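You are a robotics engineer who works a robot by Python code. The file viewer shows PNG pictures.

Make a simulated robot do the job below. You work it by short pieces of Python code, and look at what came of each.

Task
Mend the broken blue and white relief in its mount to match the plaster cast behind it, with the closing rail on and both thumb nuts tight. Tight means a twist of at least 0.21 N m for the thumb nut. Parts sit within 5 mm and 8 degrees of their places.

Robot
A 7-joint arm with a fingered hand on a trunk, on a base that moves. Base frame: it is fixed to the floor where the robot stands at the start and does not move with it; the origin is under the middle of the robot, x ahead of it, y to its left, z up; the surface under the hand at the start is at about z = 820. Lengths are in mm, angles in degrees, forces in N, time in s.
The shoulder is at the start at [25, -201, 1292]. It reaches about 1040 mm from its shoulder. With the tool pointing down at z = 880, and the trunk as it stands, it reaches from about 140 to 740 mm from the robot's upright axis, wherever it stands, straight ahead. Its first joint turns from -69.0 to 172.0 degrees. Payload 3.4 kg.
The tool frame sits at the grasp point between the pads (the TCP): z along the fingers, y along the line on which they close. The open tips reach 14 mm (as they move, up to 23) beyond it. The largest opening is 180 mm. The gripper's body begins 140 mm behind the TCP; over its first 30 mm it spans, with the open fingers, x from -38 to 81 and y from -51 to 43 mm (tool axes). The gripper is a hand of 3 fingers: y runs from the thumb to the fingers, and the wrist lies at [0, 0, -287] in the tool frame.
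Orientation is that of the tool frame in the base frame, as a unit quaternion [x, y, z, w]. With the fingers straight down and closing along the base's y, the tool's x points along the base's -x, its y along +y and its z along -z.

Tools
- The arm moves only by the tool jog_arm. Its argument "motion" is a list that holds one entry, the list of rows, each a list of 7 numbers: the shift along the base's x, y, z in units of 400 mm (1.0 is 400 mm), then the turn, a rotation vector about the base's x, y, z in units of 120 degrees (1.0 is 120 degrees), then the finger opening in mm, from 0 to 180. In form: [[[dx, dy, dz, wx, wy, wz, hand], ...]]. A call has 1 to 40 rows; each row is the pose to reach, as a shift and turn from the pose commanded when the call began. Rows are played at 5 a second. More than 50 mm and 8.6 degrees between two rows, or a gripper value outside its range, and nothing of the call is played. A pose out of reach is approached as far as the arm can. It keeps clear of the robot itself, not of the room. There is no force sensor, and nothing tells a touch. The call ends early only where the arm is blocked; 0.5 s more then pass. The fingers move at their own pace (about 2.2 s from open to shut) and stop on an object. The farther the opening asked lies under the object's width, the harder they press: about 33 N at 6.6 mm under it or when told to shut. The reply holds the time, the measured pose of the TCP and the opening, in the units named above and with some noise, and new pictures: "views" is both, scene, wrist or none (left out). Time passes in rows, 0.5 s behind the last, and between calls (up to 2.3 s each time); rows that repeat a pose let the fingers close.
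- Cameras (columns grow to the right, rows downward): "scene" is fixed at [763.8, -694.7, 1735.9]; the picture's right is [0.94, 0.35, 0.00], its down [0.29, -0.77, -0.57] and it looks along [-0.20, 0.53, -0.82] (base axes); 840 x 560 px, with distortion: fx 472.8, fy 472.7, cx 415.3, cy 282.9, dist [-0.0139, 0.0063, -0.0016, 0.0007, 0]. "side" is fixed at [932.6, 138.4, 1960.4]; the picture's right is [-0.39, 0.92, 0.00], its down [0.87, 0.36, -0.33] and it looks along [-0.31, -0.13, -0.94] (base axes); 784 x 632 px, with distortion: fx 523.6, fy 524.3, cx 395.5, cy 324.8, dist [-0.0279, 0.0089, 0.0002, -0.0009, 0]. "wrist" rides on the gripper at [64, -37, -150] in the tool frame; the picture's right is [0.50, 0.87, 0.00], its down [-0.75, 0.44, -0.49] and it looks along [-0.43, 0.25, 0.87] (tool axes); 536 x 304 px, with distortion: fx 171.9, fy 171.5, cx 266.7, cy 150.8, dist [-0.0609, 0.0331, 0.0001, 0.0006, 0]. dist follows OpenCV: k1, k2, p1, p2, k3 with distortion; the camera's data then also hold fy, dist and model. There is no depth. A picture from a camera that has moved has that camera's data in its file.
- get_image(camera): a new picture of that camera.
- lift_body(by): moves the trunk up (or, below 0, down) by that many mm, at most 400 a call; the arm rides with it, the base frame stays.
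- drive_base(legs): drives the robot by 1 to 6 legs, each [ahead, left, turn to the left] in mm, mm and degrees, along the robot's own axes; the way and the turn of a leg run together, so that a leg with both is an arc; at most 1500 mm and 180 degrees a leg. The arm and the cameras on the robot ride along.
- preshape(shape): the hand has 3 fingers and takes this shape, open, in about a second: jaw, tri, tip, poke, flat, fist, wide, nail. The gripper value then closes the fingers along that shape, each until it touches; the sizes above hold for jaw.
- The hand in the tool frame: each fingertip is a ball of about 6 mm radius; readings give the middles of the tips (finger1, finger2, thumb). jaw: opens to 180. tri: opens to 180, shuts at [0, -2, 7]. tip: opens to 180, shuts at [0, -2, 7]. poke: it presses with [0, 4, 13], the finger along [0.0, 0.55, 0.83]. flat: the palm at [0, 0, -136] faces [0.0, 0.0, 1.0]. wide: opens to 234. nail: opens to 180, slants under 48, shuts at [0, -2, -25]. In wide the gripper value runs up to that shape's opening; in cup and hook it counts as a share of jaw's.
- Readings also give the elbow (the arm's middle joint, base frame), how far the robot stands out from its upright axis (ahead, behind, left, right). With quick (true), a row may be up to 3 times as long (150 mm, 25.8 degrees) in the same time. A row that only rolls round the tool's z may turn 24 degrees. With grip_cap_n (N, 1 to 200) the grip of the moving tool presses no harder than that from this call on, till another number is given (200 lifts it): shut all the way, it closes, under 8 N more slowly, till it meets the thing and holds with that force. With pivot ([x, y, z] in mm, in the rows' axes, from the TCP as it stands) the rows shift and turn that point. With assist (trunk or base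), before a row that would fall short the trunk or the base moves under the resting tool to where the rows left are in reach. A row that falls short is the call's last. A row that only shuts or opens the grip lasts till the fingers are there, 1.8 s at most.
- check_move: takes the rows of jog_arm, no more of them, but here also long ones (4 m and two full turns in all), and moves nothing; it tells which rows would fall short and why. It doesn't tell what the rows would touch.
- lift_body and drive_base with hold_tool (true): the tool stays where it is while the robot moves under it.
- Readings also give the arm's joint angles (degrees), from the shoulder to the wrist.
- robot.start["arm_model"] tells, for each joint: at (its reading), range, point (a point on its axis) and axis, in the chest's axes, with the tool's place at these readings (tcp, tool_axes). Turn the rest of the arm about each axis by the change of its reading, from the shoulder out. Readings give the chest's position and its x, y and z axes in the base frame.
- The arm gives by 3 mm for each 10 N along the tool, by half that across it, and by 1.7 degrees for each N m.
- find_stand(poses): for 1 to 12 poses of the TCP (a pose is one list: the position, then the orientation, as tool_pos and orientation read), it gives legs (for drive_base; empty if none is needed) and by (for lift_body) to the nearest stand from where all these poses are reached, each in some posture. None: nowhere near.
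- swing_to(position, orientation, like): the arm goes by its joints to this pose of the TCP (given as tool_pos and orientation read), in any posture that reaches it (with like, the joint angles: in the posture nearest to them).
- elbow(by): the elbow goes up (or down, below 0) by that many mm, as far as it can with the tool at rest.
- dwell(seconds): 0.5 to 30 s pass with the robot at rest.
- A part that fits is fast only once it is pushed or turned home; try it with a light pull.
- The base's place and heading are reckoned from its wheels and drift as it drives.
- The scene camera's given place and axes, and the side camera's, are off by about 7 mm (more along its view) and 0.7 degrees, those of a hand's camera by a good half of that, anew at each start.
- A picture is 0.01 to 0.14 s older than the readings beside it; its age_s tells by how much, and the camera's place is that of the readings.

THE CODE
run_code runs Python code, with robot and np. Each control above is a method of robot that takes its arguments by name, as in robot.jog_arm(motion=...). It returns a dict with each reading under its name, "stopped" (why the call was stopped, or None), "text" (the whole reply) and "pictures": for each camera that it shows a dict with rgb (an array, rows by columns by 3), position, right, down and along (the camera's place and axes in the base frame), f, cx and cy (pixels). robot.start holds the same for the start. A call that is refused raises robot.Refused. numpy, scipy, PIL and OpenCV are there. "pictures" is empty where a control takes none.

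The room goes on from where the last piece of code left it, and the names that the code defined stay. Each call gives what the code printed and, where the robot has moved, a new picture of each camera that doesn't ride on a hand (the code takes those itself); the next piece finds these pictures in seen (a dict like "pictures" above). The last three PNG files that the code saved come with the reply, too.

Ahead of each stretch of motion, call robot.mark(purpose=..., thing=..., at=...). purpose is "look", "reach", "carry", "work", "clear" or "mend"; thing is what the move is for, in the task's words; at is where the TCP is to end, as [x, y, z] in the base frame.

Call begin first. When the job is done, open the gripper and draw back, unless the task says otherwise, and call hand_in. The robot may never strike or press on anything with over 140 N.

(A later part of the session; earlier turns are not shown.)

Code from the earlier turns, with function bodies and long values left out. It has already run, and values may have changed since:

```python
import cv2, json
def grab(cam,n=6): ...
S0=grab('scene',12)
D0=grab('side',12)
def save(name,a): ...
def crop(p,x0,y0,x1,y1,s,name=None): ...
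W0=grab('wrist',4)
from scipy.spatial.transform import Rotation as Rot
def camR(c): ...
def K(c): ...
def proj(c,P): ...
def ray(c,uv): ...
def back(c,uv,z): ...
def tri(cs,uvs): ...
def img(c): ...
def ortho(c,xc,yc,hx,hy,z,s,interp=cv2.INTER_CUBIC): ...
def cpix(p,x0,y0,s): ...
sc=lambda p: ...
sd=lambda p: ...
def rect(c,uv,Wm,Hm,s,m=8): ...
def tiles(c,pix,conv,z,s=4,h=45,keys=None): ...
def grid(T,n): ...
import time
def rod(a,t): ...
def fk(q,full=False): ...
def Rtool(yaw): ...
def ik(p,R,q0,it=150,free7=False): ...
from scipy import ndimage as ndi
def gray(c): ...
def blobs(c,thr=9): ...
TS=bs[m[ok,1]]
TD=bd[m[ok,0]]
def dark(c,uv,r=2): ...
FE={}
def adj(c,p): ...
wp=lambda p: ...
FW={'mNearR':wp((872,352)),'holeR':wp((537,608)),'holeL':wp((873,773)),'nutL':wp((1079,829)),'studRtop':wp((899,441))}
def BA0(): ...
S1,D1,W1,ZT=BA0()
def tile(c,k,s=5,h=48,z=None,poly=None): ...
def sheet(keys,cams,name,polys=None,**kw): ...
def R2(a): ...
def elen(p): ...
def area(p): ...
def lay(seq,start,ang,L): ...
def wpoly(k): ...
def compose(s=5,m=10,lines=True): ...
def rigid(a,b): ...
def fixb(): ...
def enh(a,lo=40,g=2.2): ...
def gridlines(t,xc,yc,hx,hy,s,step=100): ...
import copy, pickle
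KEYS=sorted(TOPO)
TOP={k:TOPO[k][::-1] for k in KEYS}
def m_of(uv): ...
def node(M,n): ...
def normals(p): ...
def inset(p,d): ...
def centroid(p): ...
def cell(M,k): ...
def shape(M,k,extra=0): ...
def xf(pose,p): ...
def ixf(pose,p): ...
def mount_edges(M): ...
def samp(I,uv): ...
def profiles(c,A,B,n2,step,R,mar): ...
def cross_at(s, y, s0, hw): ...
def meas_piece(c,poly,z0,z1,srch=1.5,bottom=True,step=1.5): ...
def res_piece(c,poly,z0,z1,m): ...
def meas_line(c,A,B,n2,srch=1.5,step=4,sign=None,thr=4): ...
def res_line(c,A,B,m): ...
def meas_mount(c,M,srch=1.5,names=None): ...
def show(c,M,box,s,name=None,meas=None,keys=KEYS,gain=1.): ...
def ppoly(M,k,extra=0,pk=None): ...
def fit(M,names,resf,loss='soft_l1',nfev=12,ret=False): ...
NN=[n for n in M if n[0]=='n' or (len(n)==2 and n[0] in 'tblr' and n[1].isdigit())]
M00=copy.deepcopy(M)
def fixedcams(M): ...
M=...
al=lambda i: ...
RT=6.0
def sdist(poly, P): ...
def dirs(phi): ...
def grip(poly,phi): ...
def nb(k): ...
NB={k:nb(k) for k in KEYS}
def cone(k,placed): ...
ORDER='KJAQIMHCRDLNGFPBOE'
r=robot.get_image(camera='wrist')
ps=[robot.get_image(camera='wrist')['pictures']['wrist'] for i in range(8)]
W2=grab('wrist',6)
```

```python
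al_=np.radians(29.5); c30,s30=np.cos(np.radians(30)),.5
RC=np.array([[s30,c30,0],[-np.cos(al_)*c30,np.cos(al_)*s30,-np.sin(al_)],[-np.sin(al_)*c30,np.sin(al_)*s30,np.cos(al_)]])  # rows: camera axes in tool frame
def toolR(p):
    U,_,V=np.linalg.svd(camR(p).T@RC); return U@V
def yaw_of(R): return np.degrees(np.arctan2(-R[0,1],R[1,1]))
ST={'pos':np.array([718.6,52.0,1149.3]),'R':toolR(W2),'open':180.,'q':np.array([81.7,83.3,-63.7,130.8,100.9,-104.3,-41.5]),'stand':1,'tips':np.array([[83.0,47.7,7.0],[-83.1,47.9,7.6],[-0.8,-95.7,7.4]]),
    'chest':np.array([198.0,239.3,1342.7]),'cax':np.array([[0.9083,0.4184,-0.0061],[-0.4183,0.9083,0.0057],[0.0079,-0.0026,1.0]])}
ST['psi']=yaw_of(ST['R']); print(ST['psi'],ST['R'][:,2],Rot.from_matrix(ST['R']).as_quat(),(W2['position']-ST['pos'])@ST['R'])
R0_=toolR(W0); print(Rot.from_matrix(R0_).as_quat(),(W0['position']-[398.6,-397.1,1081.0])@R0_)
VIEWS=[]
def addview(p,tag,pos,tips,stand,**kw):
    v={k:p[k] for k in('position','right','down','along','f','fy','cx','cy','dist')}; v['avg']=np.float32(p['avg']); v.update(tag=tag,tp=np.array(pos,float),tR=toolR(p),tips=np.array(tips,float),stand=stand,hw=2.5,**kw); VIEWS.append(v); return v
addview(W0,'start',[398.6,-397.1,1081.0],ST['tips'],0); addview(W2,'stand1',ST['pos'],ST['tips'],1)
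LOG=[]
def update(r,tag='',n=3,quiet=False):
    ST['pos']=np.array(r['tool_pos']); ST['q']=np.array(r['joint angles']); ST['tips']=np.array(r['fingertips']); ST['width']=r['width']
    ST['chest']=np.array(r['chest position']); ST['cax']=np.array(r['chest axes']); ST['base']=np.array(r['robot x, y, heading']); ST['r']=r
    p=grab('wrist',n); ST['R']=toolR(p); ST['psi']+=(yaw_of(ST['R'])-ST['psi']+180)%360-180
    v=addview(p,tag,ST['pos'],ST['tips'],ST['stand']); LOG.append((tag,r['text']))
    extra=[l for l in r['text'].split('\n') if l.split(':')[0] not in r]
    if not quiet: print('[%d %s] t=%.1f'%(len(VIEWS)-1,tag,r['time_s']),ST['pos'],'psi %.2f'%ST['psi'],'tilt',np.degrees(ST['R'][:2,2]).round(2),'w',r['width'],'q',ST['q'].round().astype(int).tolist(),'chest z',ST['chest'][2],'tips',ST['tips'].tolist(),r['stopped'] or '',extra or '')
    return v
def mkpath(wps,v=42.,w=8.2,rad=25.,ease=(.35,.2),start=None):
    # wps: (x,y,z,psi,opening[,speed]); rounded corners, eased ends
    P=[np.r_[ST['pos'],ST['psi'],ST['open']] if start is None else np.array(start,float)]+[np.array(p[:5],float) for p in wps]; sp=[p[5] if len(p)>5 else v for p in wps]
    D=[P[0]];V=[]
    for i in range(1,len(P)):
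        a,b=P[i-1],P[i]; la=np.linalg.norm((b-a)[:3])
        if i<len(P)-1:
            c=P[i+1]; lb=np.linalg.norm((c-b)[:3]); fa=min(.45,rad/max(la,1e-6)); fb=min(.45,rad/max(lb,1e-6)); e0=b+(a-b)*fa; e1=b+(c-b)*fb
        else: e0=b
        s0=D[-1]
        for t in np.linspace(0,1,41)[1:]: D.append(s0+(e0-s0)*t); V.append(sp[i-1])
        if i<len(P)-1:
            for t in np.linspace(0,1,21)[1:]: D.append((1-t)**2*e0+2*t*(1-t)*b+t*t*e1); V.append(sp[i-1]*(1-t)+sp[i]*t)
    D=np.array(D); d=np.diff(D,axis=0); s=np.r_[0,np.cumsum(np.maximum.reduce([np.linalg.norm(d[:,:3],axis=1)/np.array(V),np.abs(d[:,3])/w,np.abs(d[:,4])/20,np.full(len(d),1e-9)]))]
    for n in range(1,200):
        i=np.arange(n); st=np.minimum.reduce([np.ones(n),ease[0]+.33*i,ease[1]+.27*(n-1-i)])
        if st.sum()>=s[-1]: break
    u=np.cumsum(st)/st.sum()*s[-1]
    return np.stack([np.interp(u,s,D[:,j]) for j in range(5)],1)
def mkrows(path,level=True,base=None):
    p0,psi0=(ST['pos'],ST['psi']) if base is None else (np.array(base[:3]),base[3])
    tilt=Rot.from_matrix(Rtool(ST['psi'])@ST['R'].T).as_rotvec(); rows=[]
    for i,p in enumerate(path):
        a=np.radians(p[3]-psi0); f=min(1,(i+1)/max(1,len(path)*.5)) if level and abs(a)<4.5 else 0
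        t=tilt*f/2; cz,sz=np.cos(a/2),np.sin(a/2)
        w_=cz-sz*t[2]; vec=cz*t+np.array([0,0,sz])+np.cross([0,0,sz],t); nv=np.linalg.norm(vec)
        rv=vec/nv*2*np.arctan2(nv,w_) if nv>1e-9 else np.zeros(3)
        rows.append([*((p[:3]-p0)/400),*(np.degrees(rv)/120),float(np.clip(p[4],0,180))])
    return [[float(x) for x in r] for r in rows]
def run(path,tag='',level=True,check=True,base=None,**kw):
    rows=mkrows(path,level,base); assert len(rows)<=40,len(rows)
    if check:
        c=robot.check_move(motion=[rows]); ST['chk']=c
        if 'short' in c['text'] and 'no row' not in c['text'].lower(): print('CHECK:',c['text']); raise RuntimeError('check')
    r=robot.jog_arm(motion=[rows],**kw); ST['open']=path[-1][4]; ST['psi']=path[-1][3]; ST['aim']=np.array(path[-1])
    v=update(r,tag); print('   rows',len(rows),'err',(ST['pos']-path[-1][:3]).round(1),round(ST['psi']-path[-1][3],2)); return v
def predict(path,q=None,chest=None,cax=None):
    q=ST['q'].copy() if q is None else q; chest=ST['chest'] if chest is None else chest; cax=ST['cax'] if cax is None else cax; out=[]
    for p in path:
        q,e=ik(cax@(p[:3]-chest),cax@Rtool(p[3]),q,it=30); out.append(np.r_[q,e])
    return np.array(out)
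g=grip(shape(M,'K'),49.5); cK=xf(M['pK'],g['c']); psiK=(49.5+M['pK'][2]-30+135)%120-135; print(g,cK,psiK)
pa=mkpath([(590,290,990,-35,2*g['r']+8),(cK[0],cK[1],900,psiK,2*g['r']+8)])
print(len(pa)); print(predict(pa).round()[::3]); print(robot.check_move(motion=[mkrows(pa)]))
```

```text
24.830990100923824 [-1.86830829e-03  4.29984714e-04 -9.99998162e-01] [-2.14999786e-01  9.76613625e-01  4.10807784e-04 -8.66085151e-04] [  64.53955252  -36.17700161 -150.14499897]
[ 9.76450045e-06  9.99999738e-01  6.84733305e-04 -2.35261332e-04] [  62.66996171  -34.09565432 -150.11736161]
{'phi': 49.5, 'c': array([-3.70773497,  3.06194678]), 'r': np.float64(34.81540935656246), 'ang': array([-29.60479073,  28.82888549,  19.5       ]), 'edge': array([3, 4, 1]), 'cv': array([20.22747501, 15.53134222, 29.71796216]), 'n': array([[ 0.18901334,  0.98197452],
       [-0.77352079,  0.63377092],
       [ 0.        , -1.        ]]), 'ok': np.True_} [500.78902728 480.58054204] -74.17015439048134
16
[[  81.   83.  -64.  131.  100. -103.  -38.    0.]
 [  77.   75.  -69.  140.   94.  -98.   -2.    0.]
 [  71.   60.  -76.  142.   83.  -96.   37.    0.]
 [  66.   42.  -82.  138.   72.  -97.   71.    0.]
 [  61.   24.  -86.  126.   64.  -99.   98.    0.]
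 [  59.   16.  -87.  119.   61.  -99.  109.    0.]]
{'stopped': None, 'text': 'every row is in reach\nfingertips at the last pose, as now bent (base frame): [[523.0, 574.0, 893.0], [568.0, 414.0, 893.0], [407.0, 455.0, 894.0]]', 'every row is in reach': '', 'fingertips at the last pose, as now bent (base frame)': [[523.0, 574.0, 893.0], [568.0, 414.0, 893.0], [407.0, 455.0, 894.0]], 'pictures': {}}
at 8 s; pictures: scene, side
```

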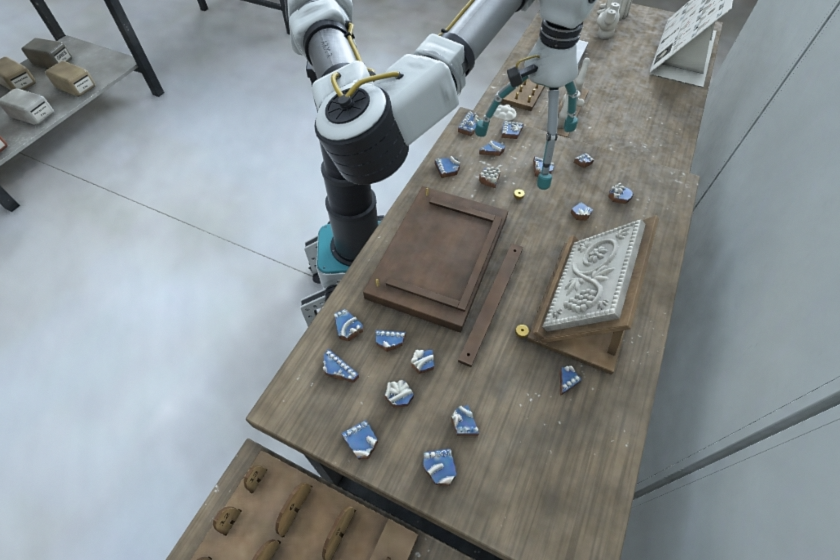

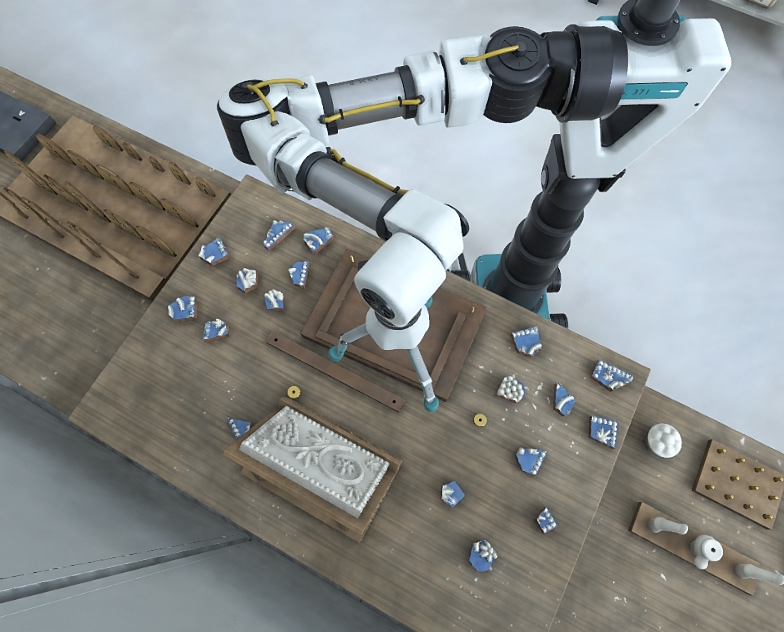

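```python
def run(path,tag='',level=True,check=True,base=None,**kw):
    rows=mkrows(path,level,base); assert len(rows)<=40,len(rows)
    if check:
        c=robot.check_move(motion=[rows]); ST['chk']=c
        if 'every row is in reach' not in c['text']: print('CHECK:',c['text']); raise RuntimeError('check')
    r=robot.jog_arm(motion=[rows],**kw); ST['open']=path[-1][4]; ST['psi']=path[-1][3]; ST['aim']=np.array(path[-1])
    v=update(r,tag); print('   rows',len(rows),'err',(ST['pos']-path[-1][:3]).round(1),round(ST['psi']-path[-1][3],2),'cam in tool',((v['position']-v['tp'])@v['tR']).round(1)); return v
v=run(mkpath([(610,270,990,-30,110)]),'way to K'); crop(v,0,0,536,304,2.5,'a.png')
v=run(mkpath([(cK[0],cK[1],895,psiK,2*g['r']+4)]),'over K'); crop(v,0,0,536,304,2.5,'b.png');
```

```text
[2 way to K] t=11.1 [607.8 269.3 991.6] psi -30.18 tilt [-0.19  0.03] w 108.9 q [68, 53, -79, 140, 77, -96, 50] chest z 1341.5 tips [[53.7, 30.4, 7.7], [-52.7, 30.5, 7.6], [-0.5, -61.2, 6.8]]  
   rows 10 err [-2.2 -0.7  1.6] -0.18 cam in tool [  65.2  -36.1 -150.8]
[3 over K] t=13.6 [501.1 482.4 893.7] psi -74.25 tilt [-0.06 -0.2 ] w 73.8 q [58, 16, -86, 118, 59, -100, 108] chest z 1342.6 tips [[37.9, 22.1, 6.6], [-38.0, 20.4, 6.5], [0.5, -43.4, 7.2]]  
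   rows 9 err [ 0.3  1.8 -1.3] -0.08 cam in tool [  65.9  -36.2 -150.9]
at 14 s; pictures: scene, side, a.png, b.png
```

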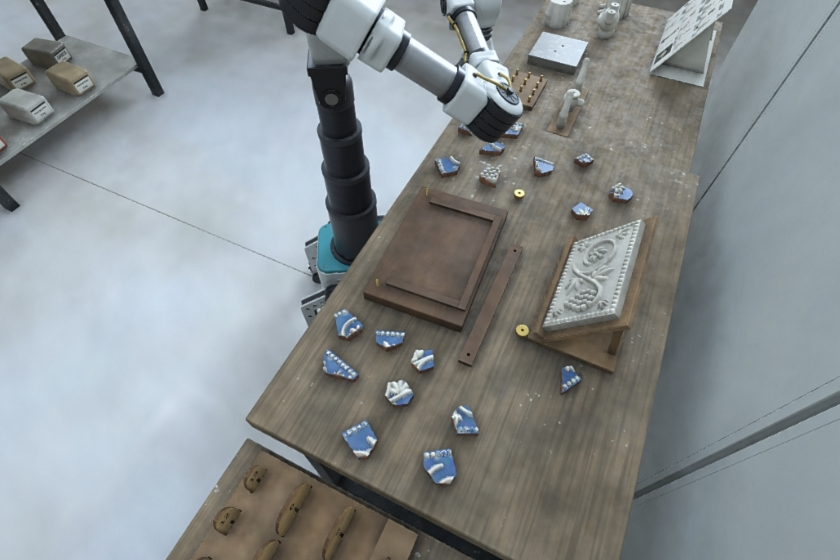

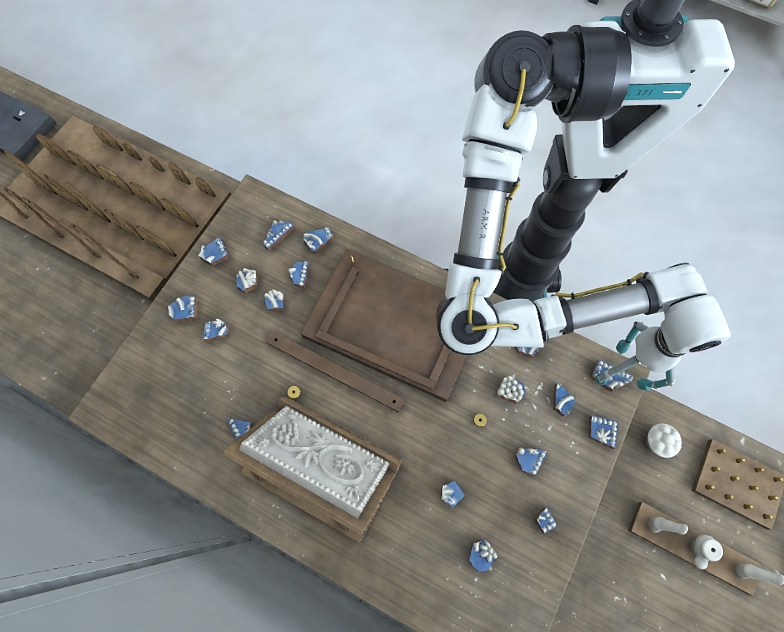

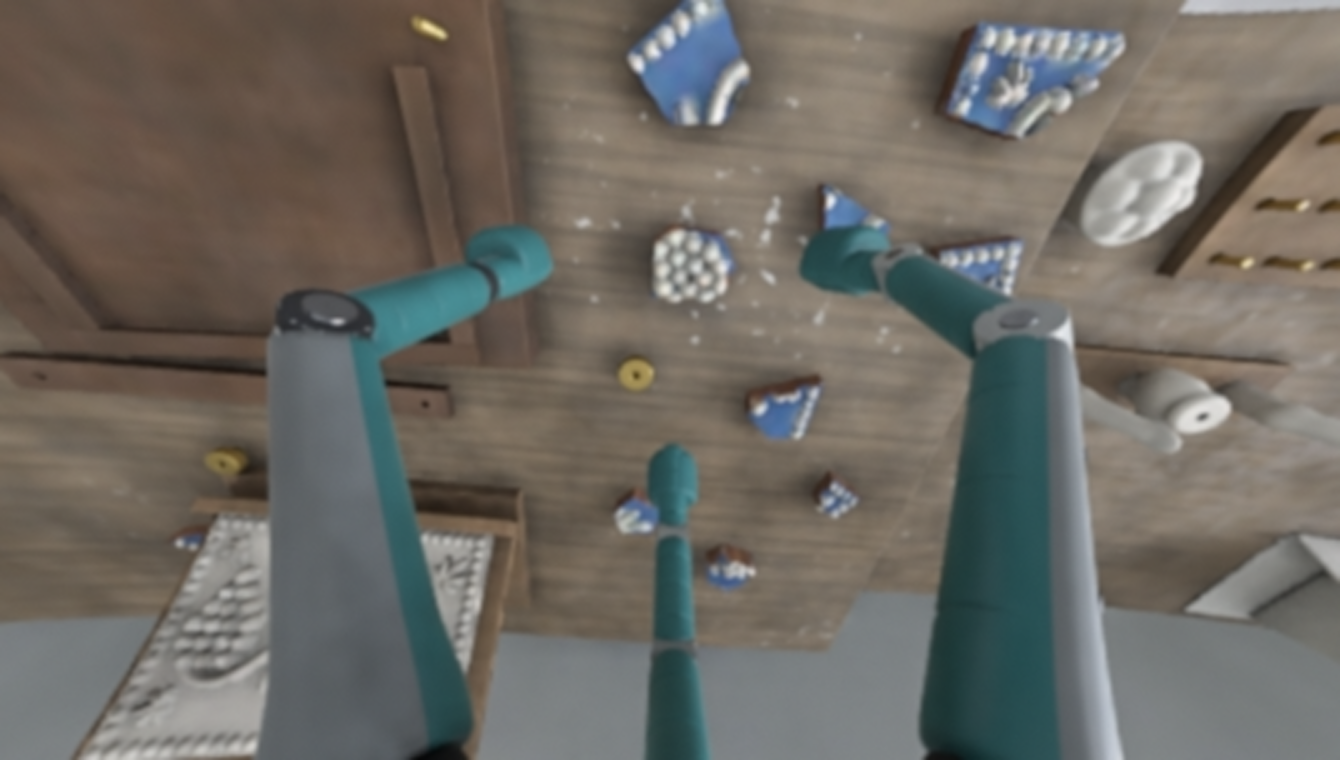

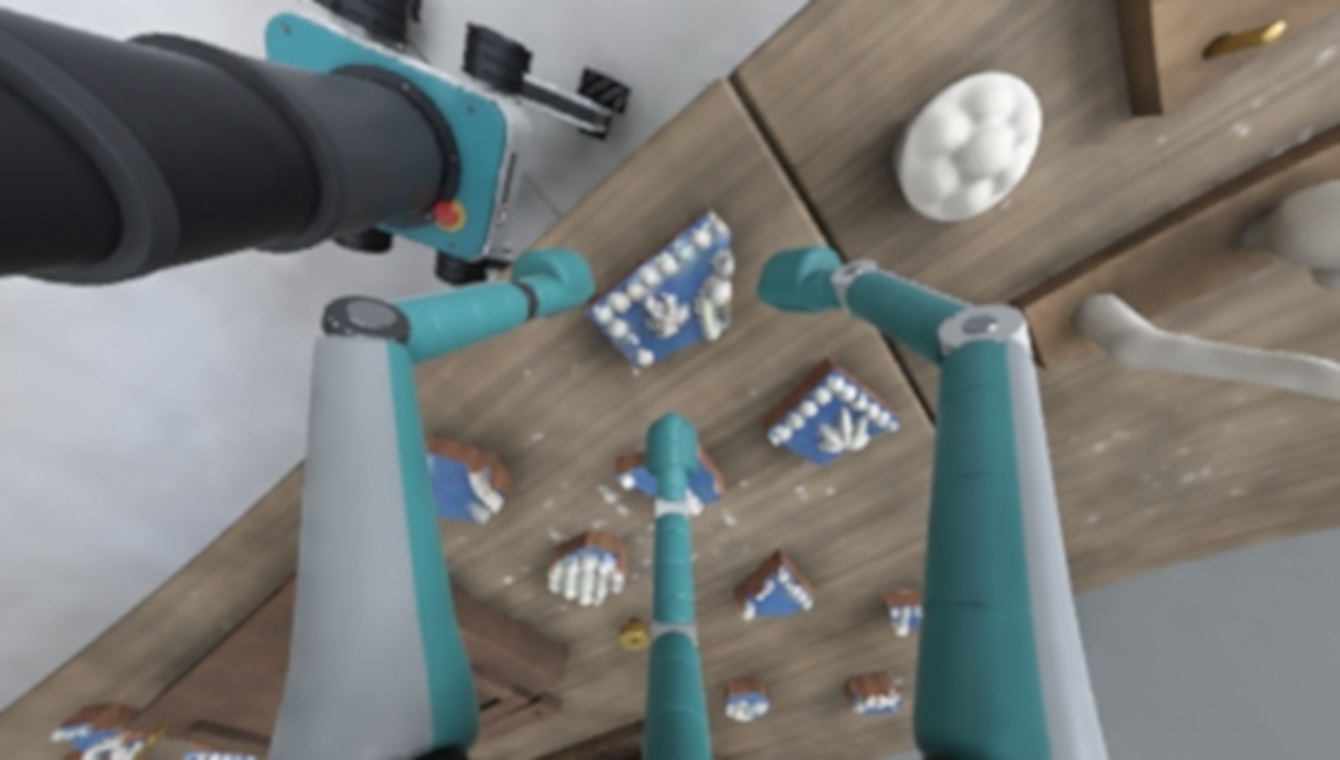

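```python
def fmask(v):
    I=v['avg']; teal=((I[...,1]-I[...,0]>22)&(I[...,1]>I[...,2]-13)).astype(np.uint8); teal=cv2.morphologyEx(teal,cv2.MORPH_OPEN,np.ones((3,3)))
    m=teal.copy()
    xs=np.nonzero(teal[175:230,60:235].mean(0)>.3)[0]+60
    if len(xs): cv2.fillPoly(m,[np.int32([(xs.min()-37,114),(xs.min()+5,114),(xs.max()+22,304),(xs.min()-58,304)])],1)
    xs=np.nonzero(teal[175:230,305:500].mean(0)>.3)[0]+305
    if len(xs): cv2.fillPoly(m,[np.int32([(xs.min()+5,114),(xs.max()+16,114),(xs.max()+34,304),(xs.min()-5,304)])],1)
    m=cv2.morphologyEx(m,cv2.MORPH_CLOSE,np.ones((9,9)))
    return cv2.dilate(m,np.ones((3,3)))
CT=np.array([64.,-37,-150])
def T3(p): return Rot.from_euler('z',p[2],degrees=True).as_matrix()
PIV=np.array([570.,0,0])
def o2w(M,s,P): p=M['st%d'%s]; return (np.asarray(P)-PIV)@T3(p).T+PIV+[p[0],p[1],0]
def w2o(M,s,P): p=M['st%d'%s]; return (np.asarray(P)-PIV-[p[0],p[1],0])@T3(p)+PIV
def rv(w): return Rot.from_rotvec(np.radians(w)).as_matrix()
def wtool(M,v,key=None):
    # true tool pose in the world from the camera's reading
    R=v['tR']; p=v['position']-R@CT; d=M.get(key) if key else None
    if d is not None: p=p+d[:3]; R=rv(d[3:])@R
    return o2w(M,v['stand'],p),T3(M['st%d'%v['stand']])@R
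def wcam(M,v,key=None):
    p,R=wtool(M,v,key); c=dict(v); c['position']=p+R@(CT+M['W'][:3]); c['right'],c['down'],c['along']=RC@(R@rv(M['W'][3:])).T; return c
M['W']=np.zeros(6); M['st0']=np.zeros(3); M['st1']=np.zeros(3)
for v in VIEWS: v['mask']=fmask(v)
T=[]
for i in(1,2,3):
    c=wcam(M,VIEWS[i]); c['avg']=c['avg']*(1-.3*c['mask'][...,None]); t=show(c,M,(0,0,536,304),2.5)
    p,R=wtool(M,VIEWS[i])
    for tp in VIEWS[i]['tips']:
        P=p+R@tp; uv=(proj(c,P)+.5)*2.5; cv2.circle(t,tuple(np.int32(uv)),int(6*172*2.5/((P-c['position'])@c['along'])),(255,255,0),1)
    save('abc'[i-1]+'.png',t)
for v in VIEWS: print((v['position']-v['tR']@CT).round(1),v['tp'])
```

```text
[ 399.9 -394.2 1081.1] [ 398.6 -397.1 1081. ]
[ 717.8   52.5 1149.4] [ 718.6   52.  1149.3]
[607.2 270.7 992.4] [607.8 269.3 991.6]
[501.3 484.4 894.6] [501.1 482.4 893.7]
at 14 s; pictures: a.png, b.png, c.png
```

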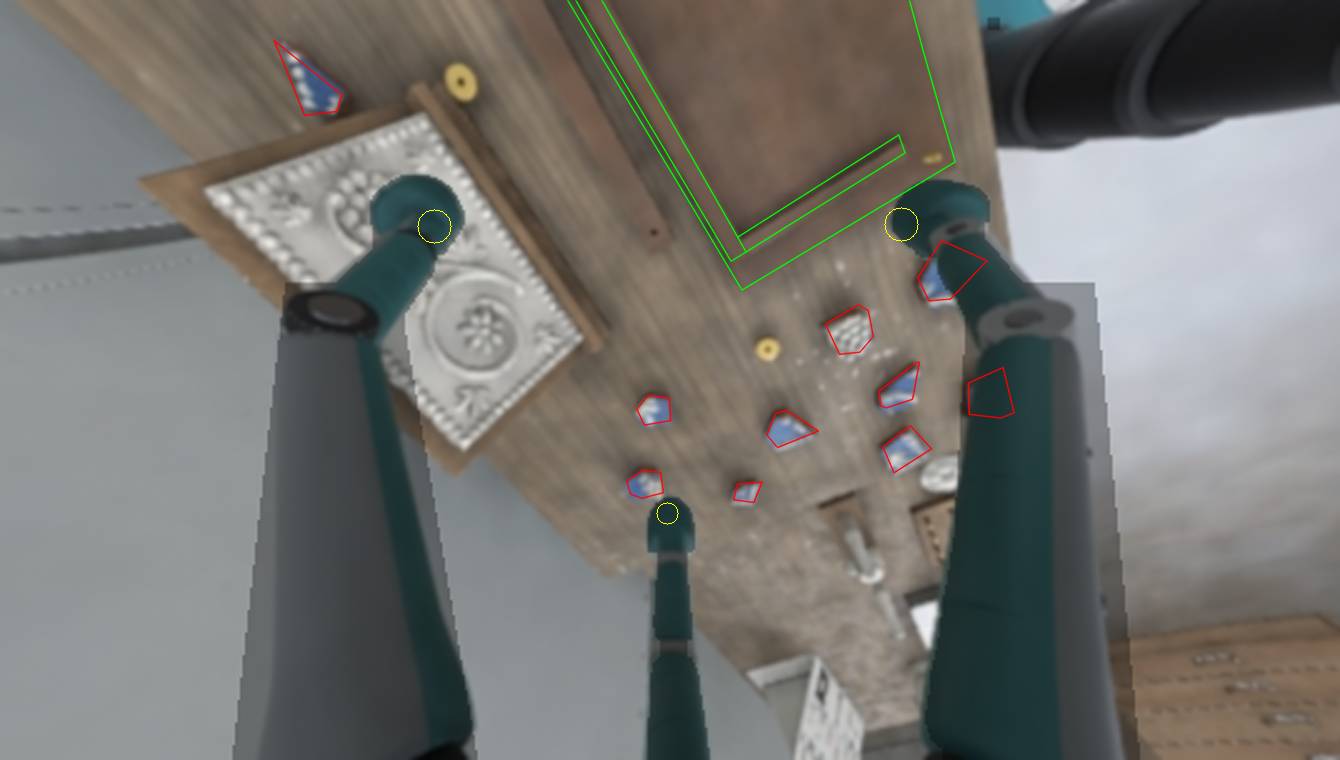

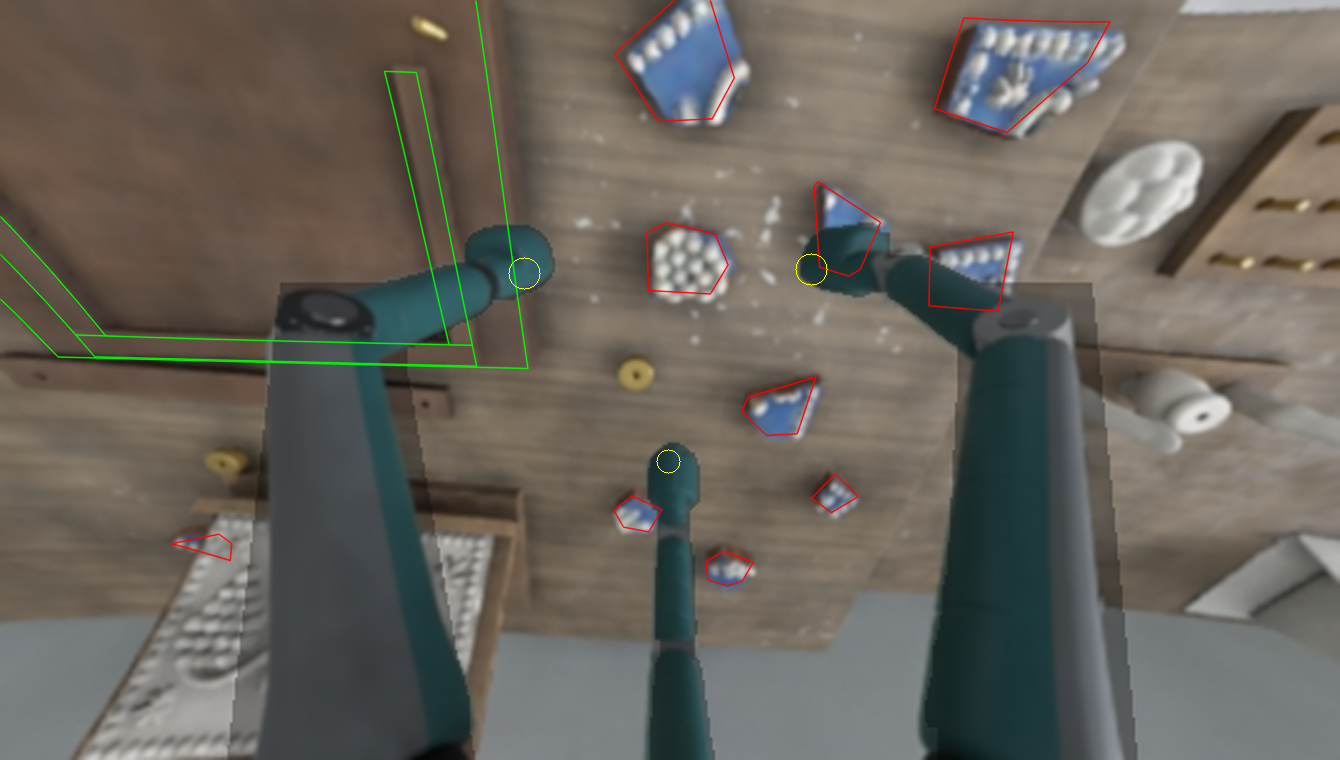

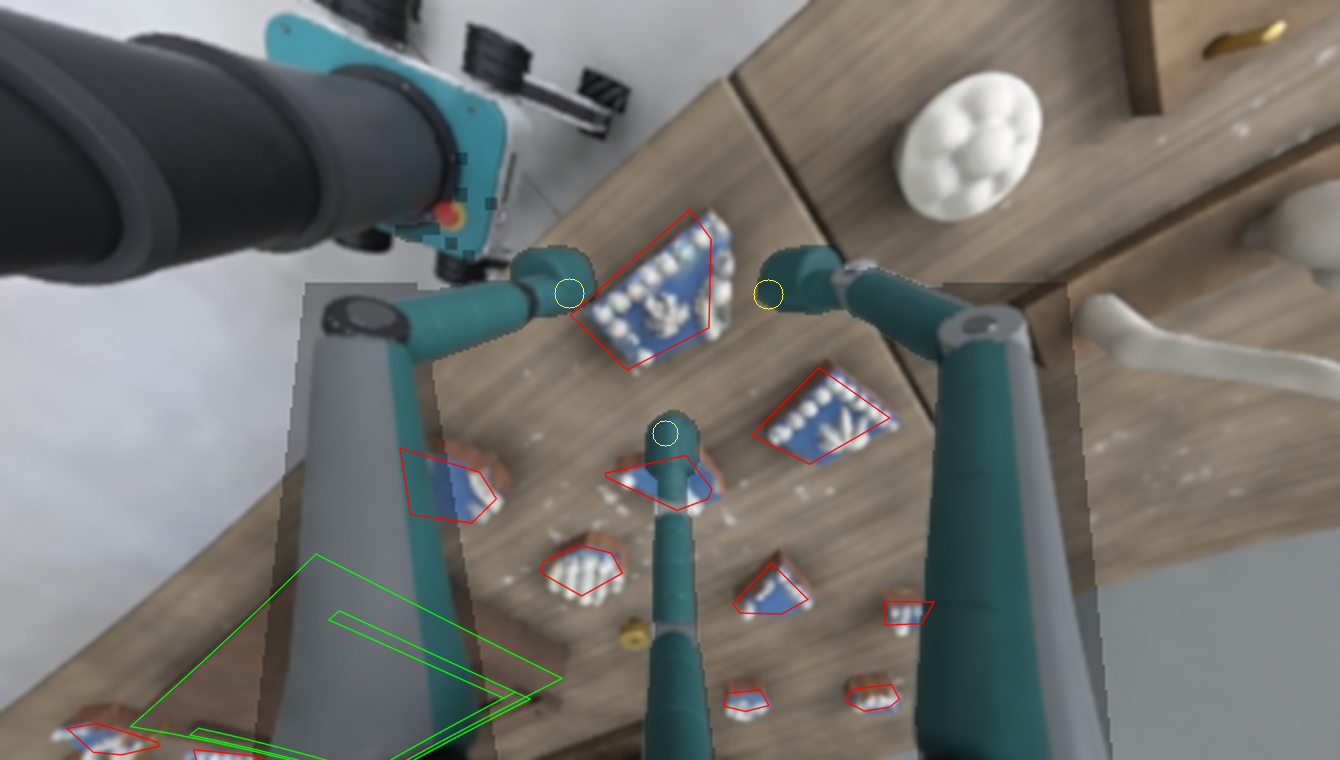

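```python
def solve(M,blocks,free,its=5,verbose=False,cauchy=2.):
    # blocks: (deps, fn, robust)
    M=dict(M); free=[n for n in dict.fromkeys(free)]; off=dict(zip(free,np.cumsum([0]+[len(M[n]) for n in free]))); N=sum(len(M[n]) for n in free)
    for it in range(its):
        H=np.eye(N)*1e-6; g=np.zeros(N); tot=0;cnt=0
        for deps,fn,rob in blocks:
            ds=[n for n in dict.fromkeys(deps) if n in off]
            if not ds: continue
            r=fn(M)
            if len(r)==0: continue
            cols=[];idx=[]
            for n in ds:
                x=M[n]
                for j in range(len(x)):
                    y=x.copy(); y[j]+=1e-3; M[n]=y; cols.append((fn(M)-r)/1e-3); idx.append(off[n]+j)
                M[n]=x
            J=np.array(cols).T; w=1/(1+(r/cauchy)**2) if rob else np.ones(len(r))
            H[np.ix_(idx,idx)]+=J.T@(J*w[:,None]); g[idx]+=J.T@(w*r); tot+=(w*r*r).sum(); cnt+=len(r)
        dx=-np.linalg.solve(H,g)
        for n in free: M[n]=M[n]+dx[off[n]:off[n]+len(M[n])]
        if verbose: print(it,cnt,round(np.sqrt(tot/cnt),3),np.abs(dx).max().round(3))
        if np.abs(dx).max()<.02: break
    C=np.linalg.inv(H); sd_=np.sqrt(np.diag(C)); return M,{n:sd_[off[n]:off[n]+len(M[n])] for n in free}
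def getcam(M,i):
    if i=='S': return adj(S0,M['S'])
    if i=='D': return adj(D0,M['D'])
    return wcam(M,VIEWS[i],'v%d'%i)
def camdeps(i): return [i] if isinstance(i,str) else ['W','st%d'%VIEWS[i]['stand'],'v%d'%i]
def prior(n,mu,sg): mu=np.array(mu,float).copy(); sg=np.array(sg,float); return([n],lambda m:(m[n]-mu)/sg,False)
M['hz']=np.array([18.,12.])   # nut top, rail top over the table
def lm3(M,n):
    p=M['L'+n]; z=M['zt'][0]+(M['hz'][0] if n[:3]=='nut' else M['hz'][1] if n[:4]=='hole' else 0); return np.r_[p,z]
OBS={}  # (landmark, view) -> uv, sigma
for k in('nutL','nutR','holeL','holeR'):
    M['L'+k]=tri([S1,D1],FE[k])[0][:2]; OBS[k,'S']=(FE[k][0],.2); OBS[k,'D']=(FE[k][1],.2)
for i,d in{0:{'holeR':FW['holeR']*2.5+.75,'holeL':FW['holeL']*2.5+.75},1:{'nutR':(461,82),'nutL':(767,349),'holeL':(654,232)},2:{'nutL':(636,374),'holeL':(426,404),'holeR':(41,377),'nutR':(226,462)},3:{'nutL':(634,637)}}.items():
    for k,p in d.items(): OBS[k,i]=(dark(VIEWS[i],cpix(p,0,0,2.5)),.35)
for j,(a,b) in enumerate(zip(TS,TD)): M['Ls%d'%j]=back(D1,b,M['zt'][0])[:2]; OBS['s%d'%j,'S']=(a,.3); OBS['s%d'%j,'D']=(b,.3)
for i in range(len(VIEWS)): M['v%d'%i]=np.zeros(6)
def lmblocks(views=None): return [(['L'+n,'zt','hz']+camdeps(i),(lambda m,n=n,i=i,uv=uv,sg=sg:(proj(getcam(m,i),lm3(m,n))-uv)/sg),True) for (n,i),(uv,sg) in OBS.items() if views is None or i in views]
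SV=[.4]*3+[.06]*3
def campriors(views): return [prior('S',np.zeros(6),[5,5,5,.5,.5,.5]),prior('D',np.zeros(6),[5,5,5,.5,.5,.5]),prior('W',np.zeros(6),[3,3,3,.3,.3,.3])]+[prior('v%d'%i,np.zeros(6),SV) for i in views if not isinstance(i,str)]+[prior(n,np.zeros(3),[15,15,1]) for n in M if n[:2]=='st' and n[2:].isdigit()]
# rough hand-picked corners of K in the two near views
def vert(k,n): return TOP[k].index(n)
RB=[]
for i,k,n,p in[(2,'K','TR',(979,23)),(2,'K','t5',(949,110)),(3,'K','TR',(587,315)),(3,'K','t5',(636,370)),(3,'K','r1',(712,208)),(3,'N',19,(821,465)),(2,'J','t4',(629,58))]:
    RB.append((['zt']+camdeps(i),(lambda m,i=i,k=k,n=n,p=p:(proj(getcam(m,i),np.r_[ppoly(m,k)[0][vert(k,n)],ppoly(m,k)[2]])-cpix(p,0,0,2.5))/.7),False))
M,sdv=solve(M,[(a,b,False) for a,b,_ in lmblocks([1,2,3])]+RB+campriors([1,2,3]),['st1','W'],verbose=True)
print(M['st1'],M['W'])
for i in(2,3): show(getcam(M,i),M,(0,0,536,304),2.5,'abc'[i-1]+'.png')
```

```text
0 39 4.441 6.659
1 39 1.086 0.093
2 39 1.082 0.001
[ 1.17667972 -6.67464653  0.64560825] [ 1.41937737 -1.46557788  3.3486409  -0.29681196 -0.34807389 -0.19326954]
at 14 s; pictures: b.png, c.png
```

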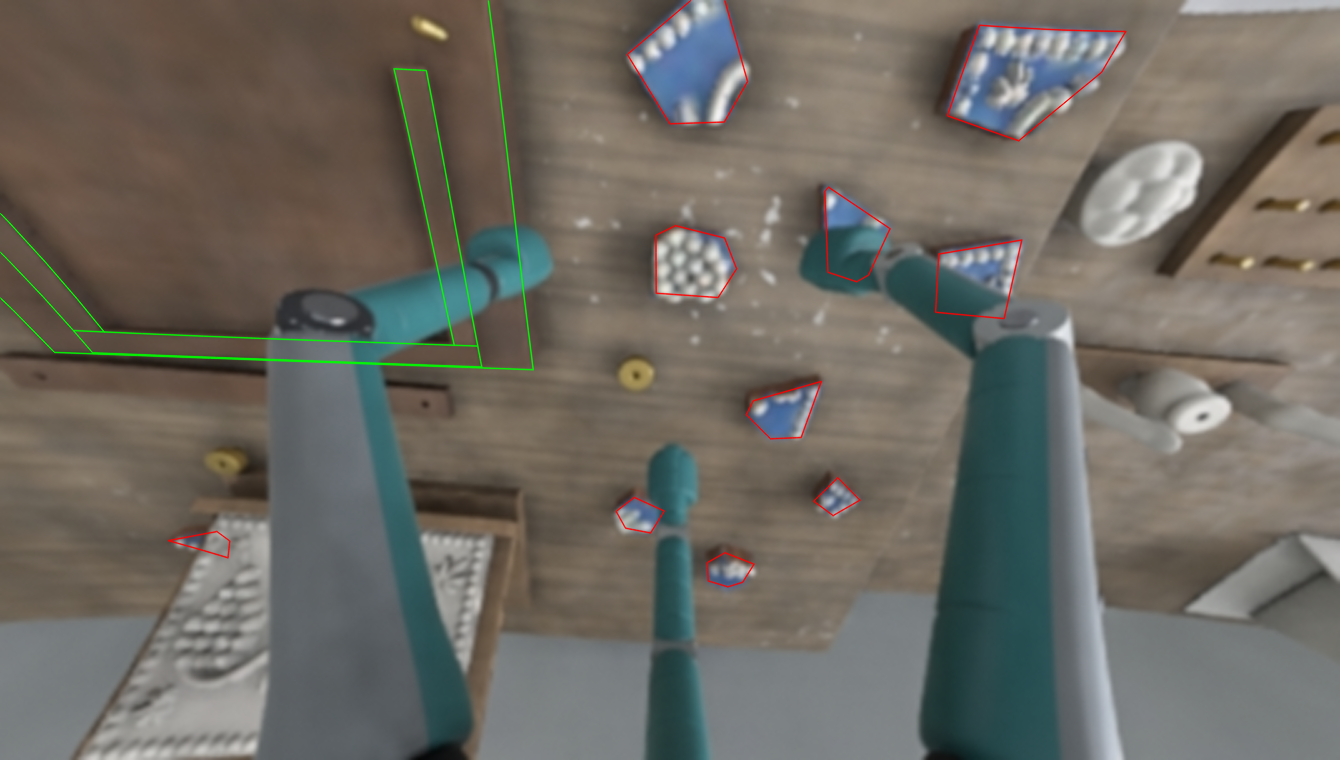

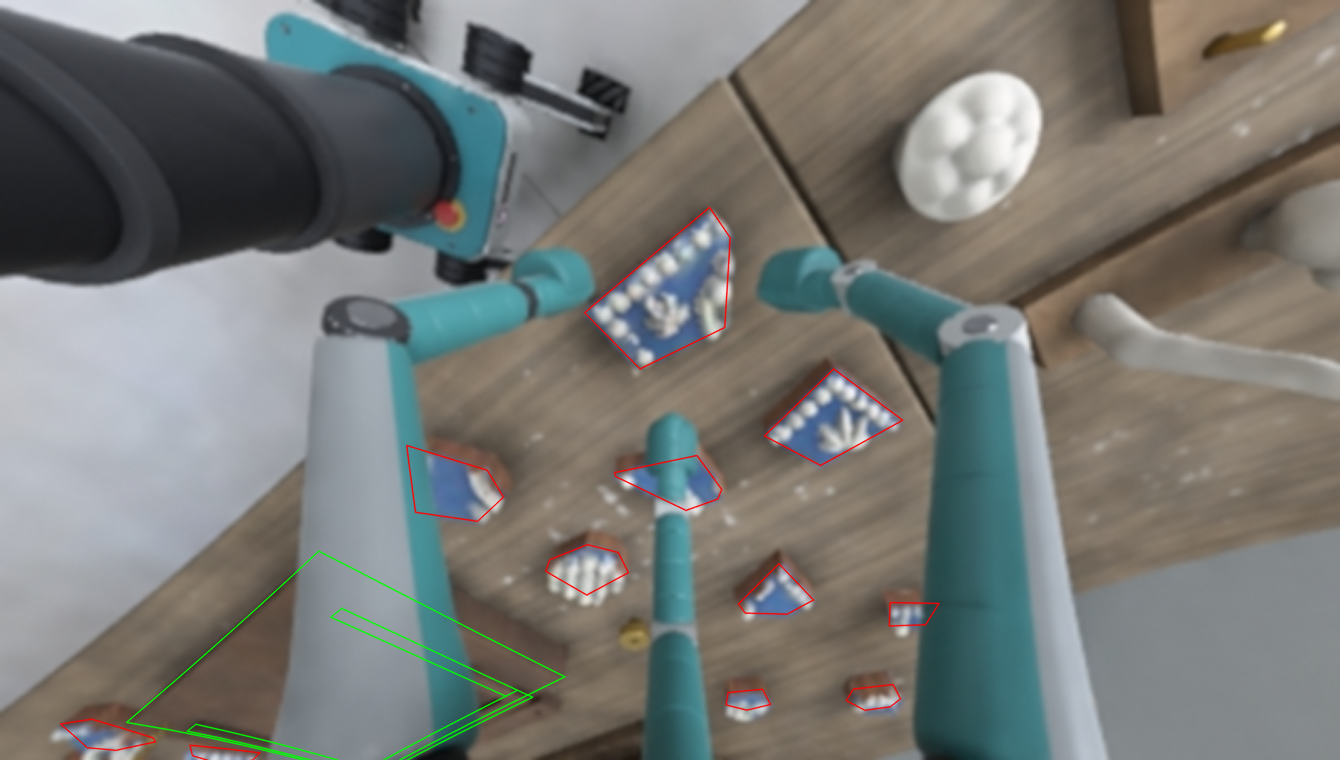

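```python
def opatch(c,P,h,s=1.):
    g=(np.arange(int(2*h*s)+1))/s-h; X,Y=np.meshgrid(P[0]+g,P[1]+g,indexing='ij'); G=np.stack([X,Y,np.full(X.shape,P[2])],-1); uv=proj(c,G); I=img(c)
    ok=(uv[...,0].min()>1)and(uv[...,0].max()<I.shape[1]-2)and(uv[...,1].min()>1)and(uv[...,1].max()<I.shape[0]-2)and (P-c['position'])@c['along']>50
    if not ok: return None
    if 'mask' in c and samp(np.float32(c['mask']),uv).max()>.3: return None
    return samp(I,uv)
def hp(a,s1): a=a.mean(2); return cv2.GaussianBlur(a,(0,0),s1)-cv2.GaussianBlur(a,(0,0),5)
def match(ref,c,P,h=9,sr=4,Pr=None,thr=.82):
    a=opatch(ref,P if Pr is None else Pr,h+sr); b=opatch(c,P,h+sr)
    if a is None or b is None: return None
    if (b[...,2]-b[...,0]).max()>12 or (b[...,0]-b[...,1]).max()>26: return None
    J=np.array([proj(c,P+d)-proj(c,P) for d in([1,0,0],[0,1,0])]); sv=np.linalg.svd(J)[1]
    if sv[1]<.22: return None
    r=cv2.matchTemplate(hp(b,1.),hp(a,1.3)[sr:-sr,sr:-sr],cv2.TM_CCOEFF_NORMED); i,j=np.unravel_index(r.argmax(),r.shape)
    if r[i,j]<thr or not(0<i<2*sr and 0<j<2*sr): return None
    Hs=-np.array([[r[i+1,j]+r[i-1,j]-2*r[i,j],(r[i+1,j+1]+r[i-1,j-1]-r[i+1,j-1]-r[i-1,j+1])/4],[0,r[i,j+1]+r[i,j-1]-2*r[i,j]]]);Hs[1,0]=Hs[0,1]
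    if np.linalg.eigvalsh(Hs)[0]<.02: return None
    d=np.linalg.solve(Hs,[(r[i+1,j]-r[i-1,j])/2,(r[i,j+1]-r[i,j-1])/2])+[i-sr,j-sr]
    return proj(c,P+np.r_[d,0])
def freeof(M,P,mar):
    if any(sdist(ppoly(M,k)[0],P[:2])[0][0]<mar for k in KEYS if k not in GONE): return False
    q=ixf(M['mount'],P[:2])
    if -230<q[0]<110 and -400<q[1]<75: return False
    if 790<P[0]<1040 and -240<P[1]<130: return False
    return all(np.linalg.norm(P[:2]-M['L'+n])>32 for n in('nutL','nutR'))
GONE=set()
# table specks seen by the side camera
Dc=getcam(M,'D'); bd2=blobs(D0,5); SPK=[]
g_=gray(D0); d_=cv2.GaussianBlur(g_,(0,0),.8)-cv2.medianBlur(np.uint8(g_),7); vv,uu=np.nonzero((d_==ndi.maximum_filter(d_,7))&(d_>6))
for n in[n for n in M if n[:2]=='Ls']: del M[n]
OBS={k:v for k,v in OBS.items() if k[0][0]!='s'}
for uv in np.c_[uu,vv].astype(float):
    P=back(Dc,uv,M['zt'][0]); ex=405+P[1]*.07
    if ex+12<P[0]<ex+680 and -520<P[1]<515 and freeof(M,P,15): n='s%d'%len(SPK); SPK.append(n); M['L'+n]=P[:2]; OBS[n,'D']=(uv,.15)
def matchview(M,i,sr=4):
    c=getcam(M,i); Dc=getcam(M,'D'); cnt=0
    for n in SPK:
        OBS.pop((n,i),None); P=back(Dc,OBS[n,'D'][0],M['zt'][0]); uv=match(Dc,c,P,sr=sr)
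        if uv is not None: OBS[n,i]=(uv,.25 if i=='S' else .35); cnt+=1
    return cnt
EDG={}  # view -> list of measurements
def visible(M,c,k):
    p,z0,z1=ppoly(M,k); P=np.r_[p.mean(0),z1]; d=P-c['position']
    return d@c['along']>50 and -d[2]/np.linalg.norm(d)>.55
def edgeview(M,i,srch=1.5,keys=None,mount=True):
    c=getcam(M,i); E={'p':{},'m':{}}
    for k in (keys if keys is not None else [k for k in KEYS if k not in GONE or isinstance(i,str)]):
        if visible(M,c,k):
            m=meas_piece(c,*ppoly(M,k),srch=srch,step=1.5 if isinstance(i,str) else 2.5)
            if len(m): E['p'][k]=m
    if mount:
        mm=meas_mount(c,M,srch); ME=mount_edges(M)
        for nm,m in mm.items():
            A,B=ME[nm][:2]; d=A+(B-A)*m[:,:1]-c['position']; m=m[-d[:,2]/np.linalg.norm(d,axis=1)>.5]
            if len(m)>1: E['m'][nm]=m
    EDG[i]=E; return sum(len(m) for m in E['p'].values()),sum(len(m) for m in E['m'].values())
def ndeps(k): return [('n%d'%n if not isinstance(n,str) else n) for n in TOP[k] if not(isinstance(n,str) and n.isupper())]+['size','gap']
MD=['mount','mh','min','mb','zt']
def bias_of(m,i): return m['bias'][{'S':0,'D':1}.get(i,2)]
def edgeblocks(views):
    B=[]
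    for i in views:
        sg=.3 if isinstance(i,str) else .35
        for k,e in EDG[i]['p'].items(): B.append((camdeps(i)+ndeps(k)+['p'+k,'zt','th','bias'],(lambda m,i=i,k=k,e=e,sg=sg:(res_piece(getcam(m,i),*ppoly(m,k),e)+bias_of(m,i)*e[:,1])*e[:,7]/sg),True))
        def fm(m,i=i,E=EDG[i]['m']):
            c=getcam(m,i);ME=mount_edges(m); return np.concatenate([res_line(c,*ME[nm][:2],e)*e[:,5]/.45 for nm,e in E.items()]) if E else np.zeros(0)
        B.append((camdeps(i)+MD,fm,True))
    return B
M01=copy.deepcopy(M)
def shapepriors(): return [prior(n,M00[n],3) for n in NN]+[prior('size',[169.5,250],1.5),prior('gap',[.3],.3),prior('bias',[0,0,0],.15),prior('min',[170.5,251.5,18],1.),prior('mh',[28,8.5],1.5)]+[(['p'+k]+ndeps(k),(lambda m,k=k:(ixf(m['p'+k],xf(M01['p'+k],shape(M01,k)))-shape(m,k)).ravel()/8),False) for k in KEYS]
def fullBA(M,views,its=4):
    free=['S','D','W','zt','th','hz','bias','size','gap']+MD+NN+['p'+k for k in KEYS]+[n for n in M if n[0]=='L']+['v%d'%i for i in views if not isinstance(i,str)]+[n for n in M if n[:2]=='st' and n[2:].isdigit() and n!='st0']
    return solve(M,lmblocks(views)+edgeblocks(views)+campriors(views)+shapepriors(),free,its,True)
def report(M,sdv,names):
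    for n in names: print(n,M[n].round(2),'+-',sdv[n].round(2) if n in sdv else '')
np.set_printoptions(suppress=True,linewidth=200)
BV=['S','D',0,1,2,3]; t0=time.time()
for rep in range(2):
    print(len(SPK),[(i,matchview(M,i) if i!='D' else 0,edgeview(M,i,2.5 if rep==0 and not isinstance(i,str) else 1.5)) for i in BV])
    M,sdv=fullBA(M,BV,3)
report(M,sdv,['S','D','W','st1','v0','v1','v2','v3','zt','th','hz','bias','size','gap','mount','mh','min','mb','pK']); print(time.time()-t0)
def shown(M,i,box,s,name,gain=1.2):
    E=EDG[i]; P=[m[:,3:5] for m in E['p'].values()]+[m[:,1:3] for m in E['m'].values()]+[uv[None] for (n,j),(uv,_) in OBS.items() if j==i]
    return show(getcam(M,i),M,box,s,name,np.vstack(P),keys=[k for k in KEYS if k not in GONE],gain=gain)
shown(M,2,(0,0,536,304),3,'a.png');shown(M,3,(150,60,400,304),5,'b.png');
```

```text
248 [('S', 72, (347, 141)), ('D', 0, (340, 216)), (0, 1, (42, 46)), (1, 11, (38, 129)), (2, 36, (57, 172)), (3, 19, (66, 0))]
0 2701 0.648 2.854
1 2701 0.534 0.859
2 2701 0.529 0.28
248 [('S', 75, (350, 146)), ('D', 0, (340, 196)), (0, 5, (43, 47)), (1, 12, (32, 130)), (2, 37, (54, 163)), (3, 23, (66, 0))]
0 2700 0.514 1.186
1 2700 0.509 0.225
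2 2700 0.509 0.117
S [-1.99  4.14 -3.05 -0.57 -0.06 -0.2 ] +- [1.22 1.05 2.35 0.02 0.03 0.09]
D [ 3.02 -1.7   5.63  0.34 -0.39  0.12] +- [1.24 1.25 2.42 0.04 0.05 0.09]
W [-3.05 -1.43  0.94  0.03  0.02 -0.47] +- [0.81 0.81 2.32 0.05 0.06 0.11]
st1 [-0.13 -3.44  0.25] +- [1.03 0.98 0.09]
v0 [-0.34 -0.19  0.05 -0.03  0.    0.04] +- [0.38 0.37 0.35 0.05 0.05 0.06]
v1 [-0.14  0.15 -0.06  0.04 -0.01  0.01] +- [0.37 0.37 0.33 0.05 0.05 0.04]
v2 [ 0.39  0.09 -0.05  0.01  0.02 -0.03] +- [0.3  0.31 0.29 0.05 0.05 0.04]
v3 [-0.25 -0.24  0.05 -0.    0.   -0.  ] +- [0.35 0.36 0.32 0.05 0.05 0.05]
zt [816.56] +- [2.45]
th [16.23] +- [0.13]
hz [17.23 11.68] +- [0.42 0.38]
bias [ 0.06 -0.03  0.09] +- [0.04 0.04 0.05]
size [168.95 250.7 ] +- [0.69 0.84]
gap [0.33] +- [0.13]
mount [669.02 105.85  -1.79] +- [0.69 0.64 0.1 ]
mh [28.38  9.79] +- [0.23 0.18]
min [170.76 250.55  17.12] +- [0.41 0.4  0.19]
mb [  23.66 -212.88   54.88 -305.29] +- [0.19 0.35 0.22 0.45]
pK [499.28 477.5  -95.12] +- [1.37 1.   1.09]
23.689371824264526
at 14 s; pictures: a.png, b.png
```

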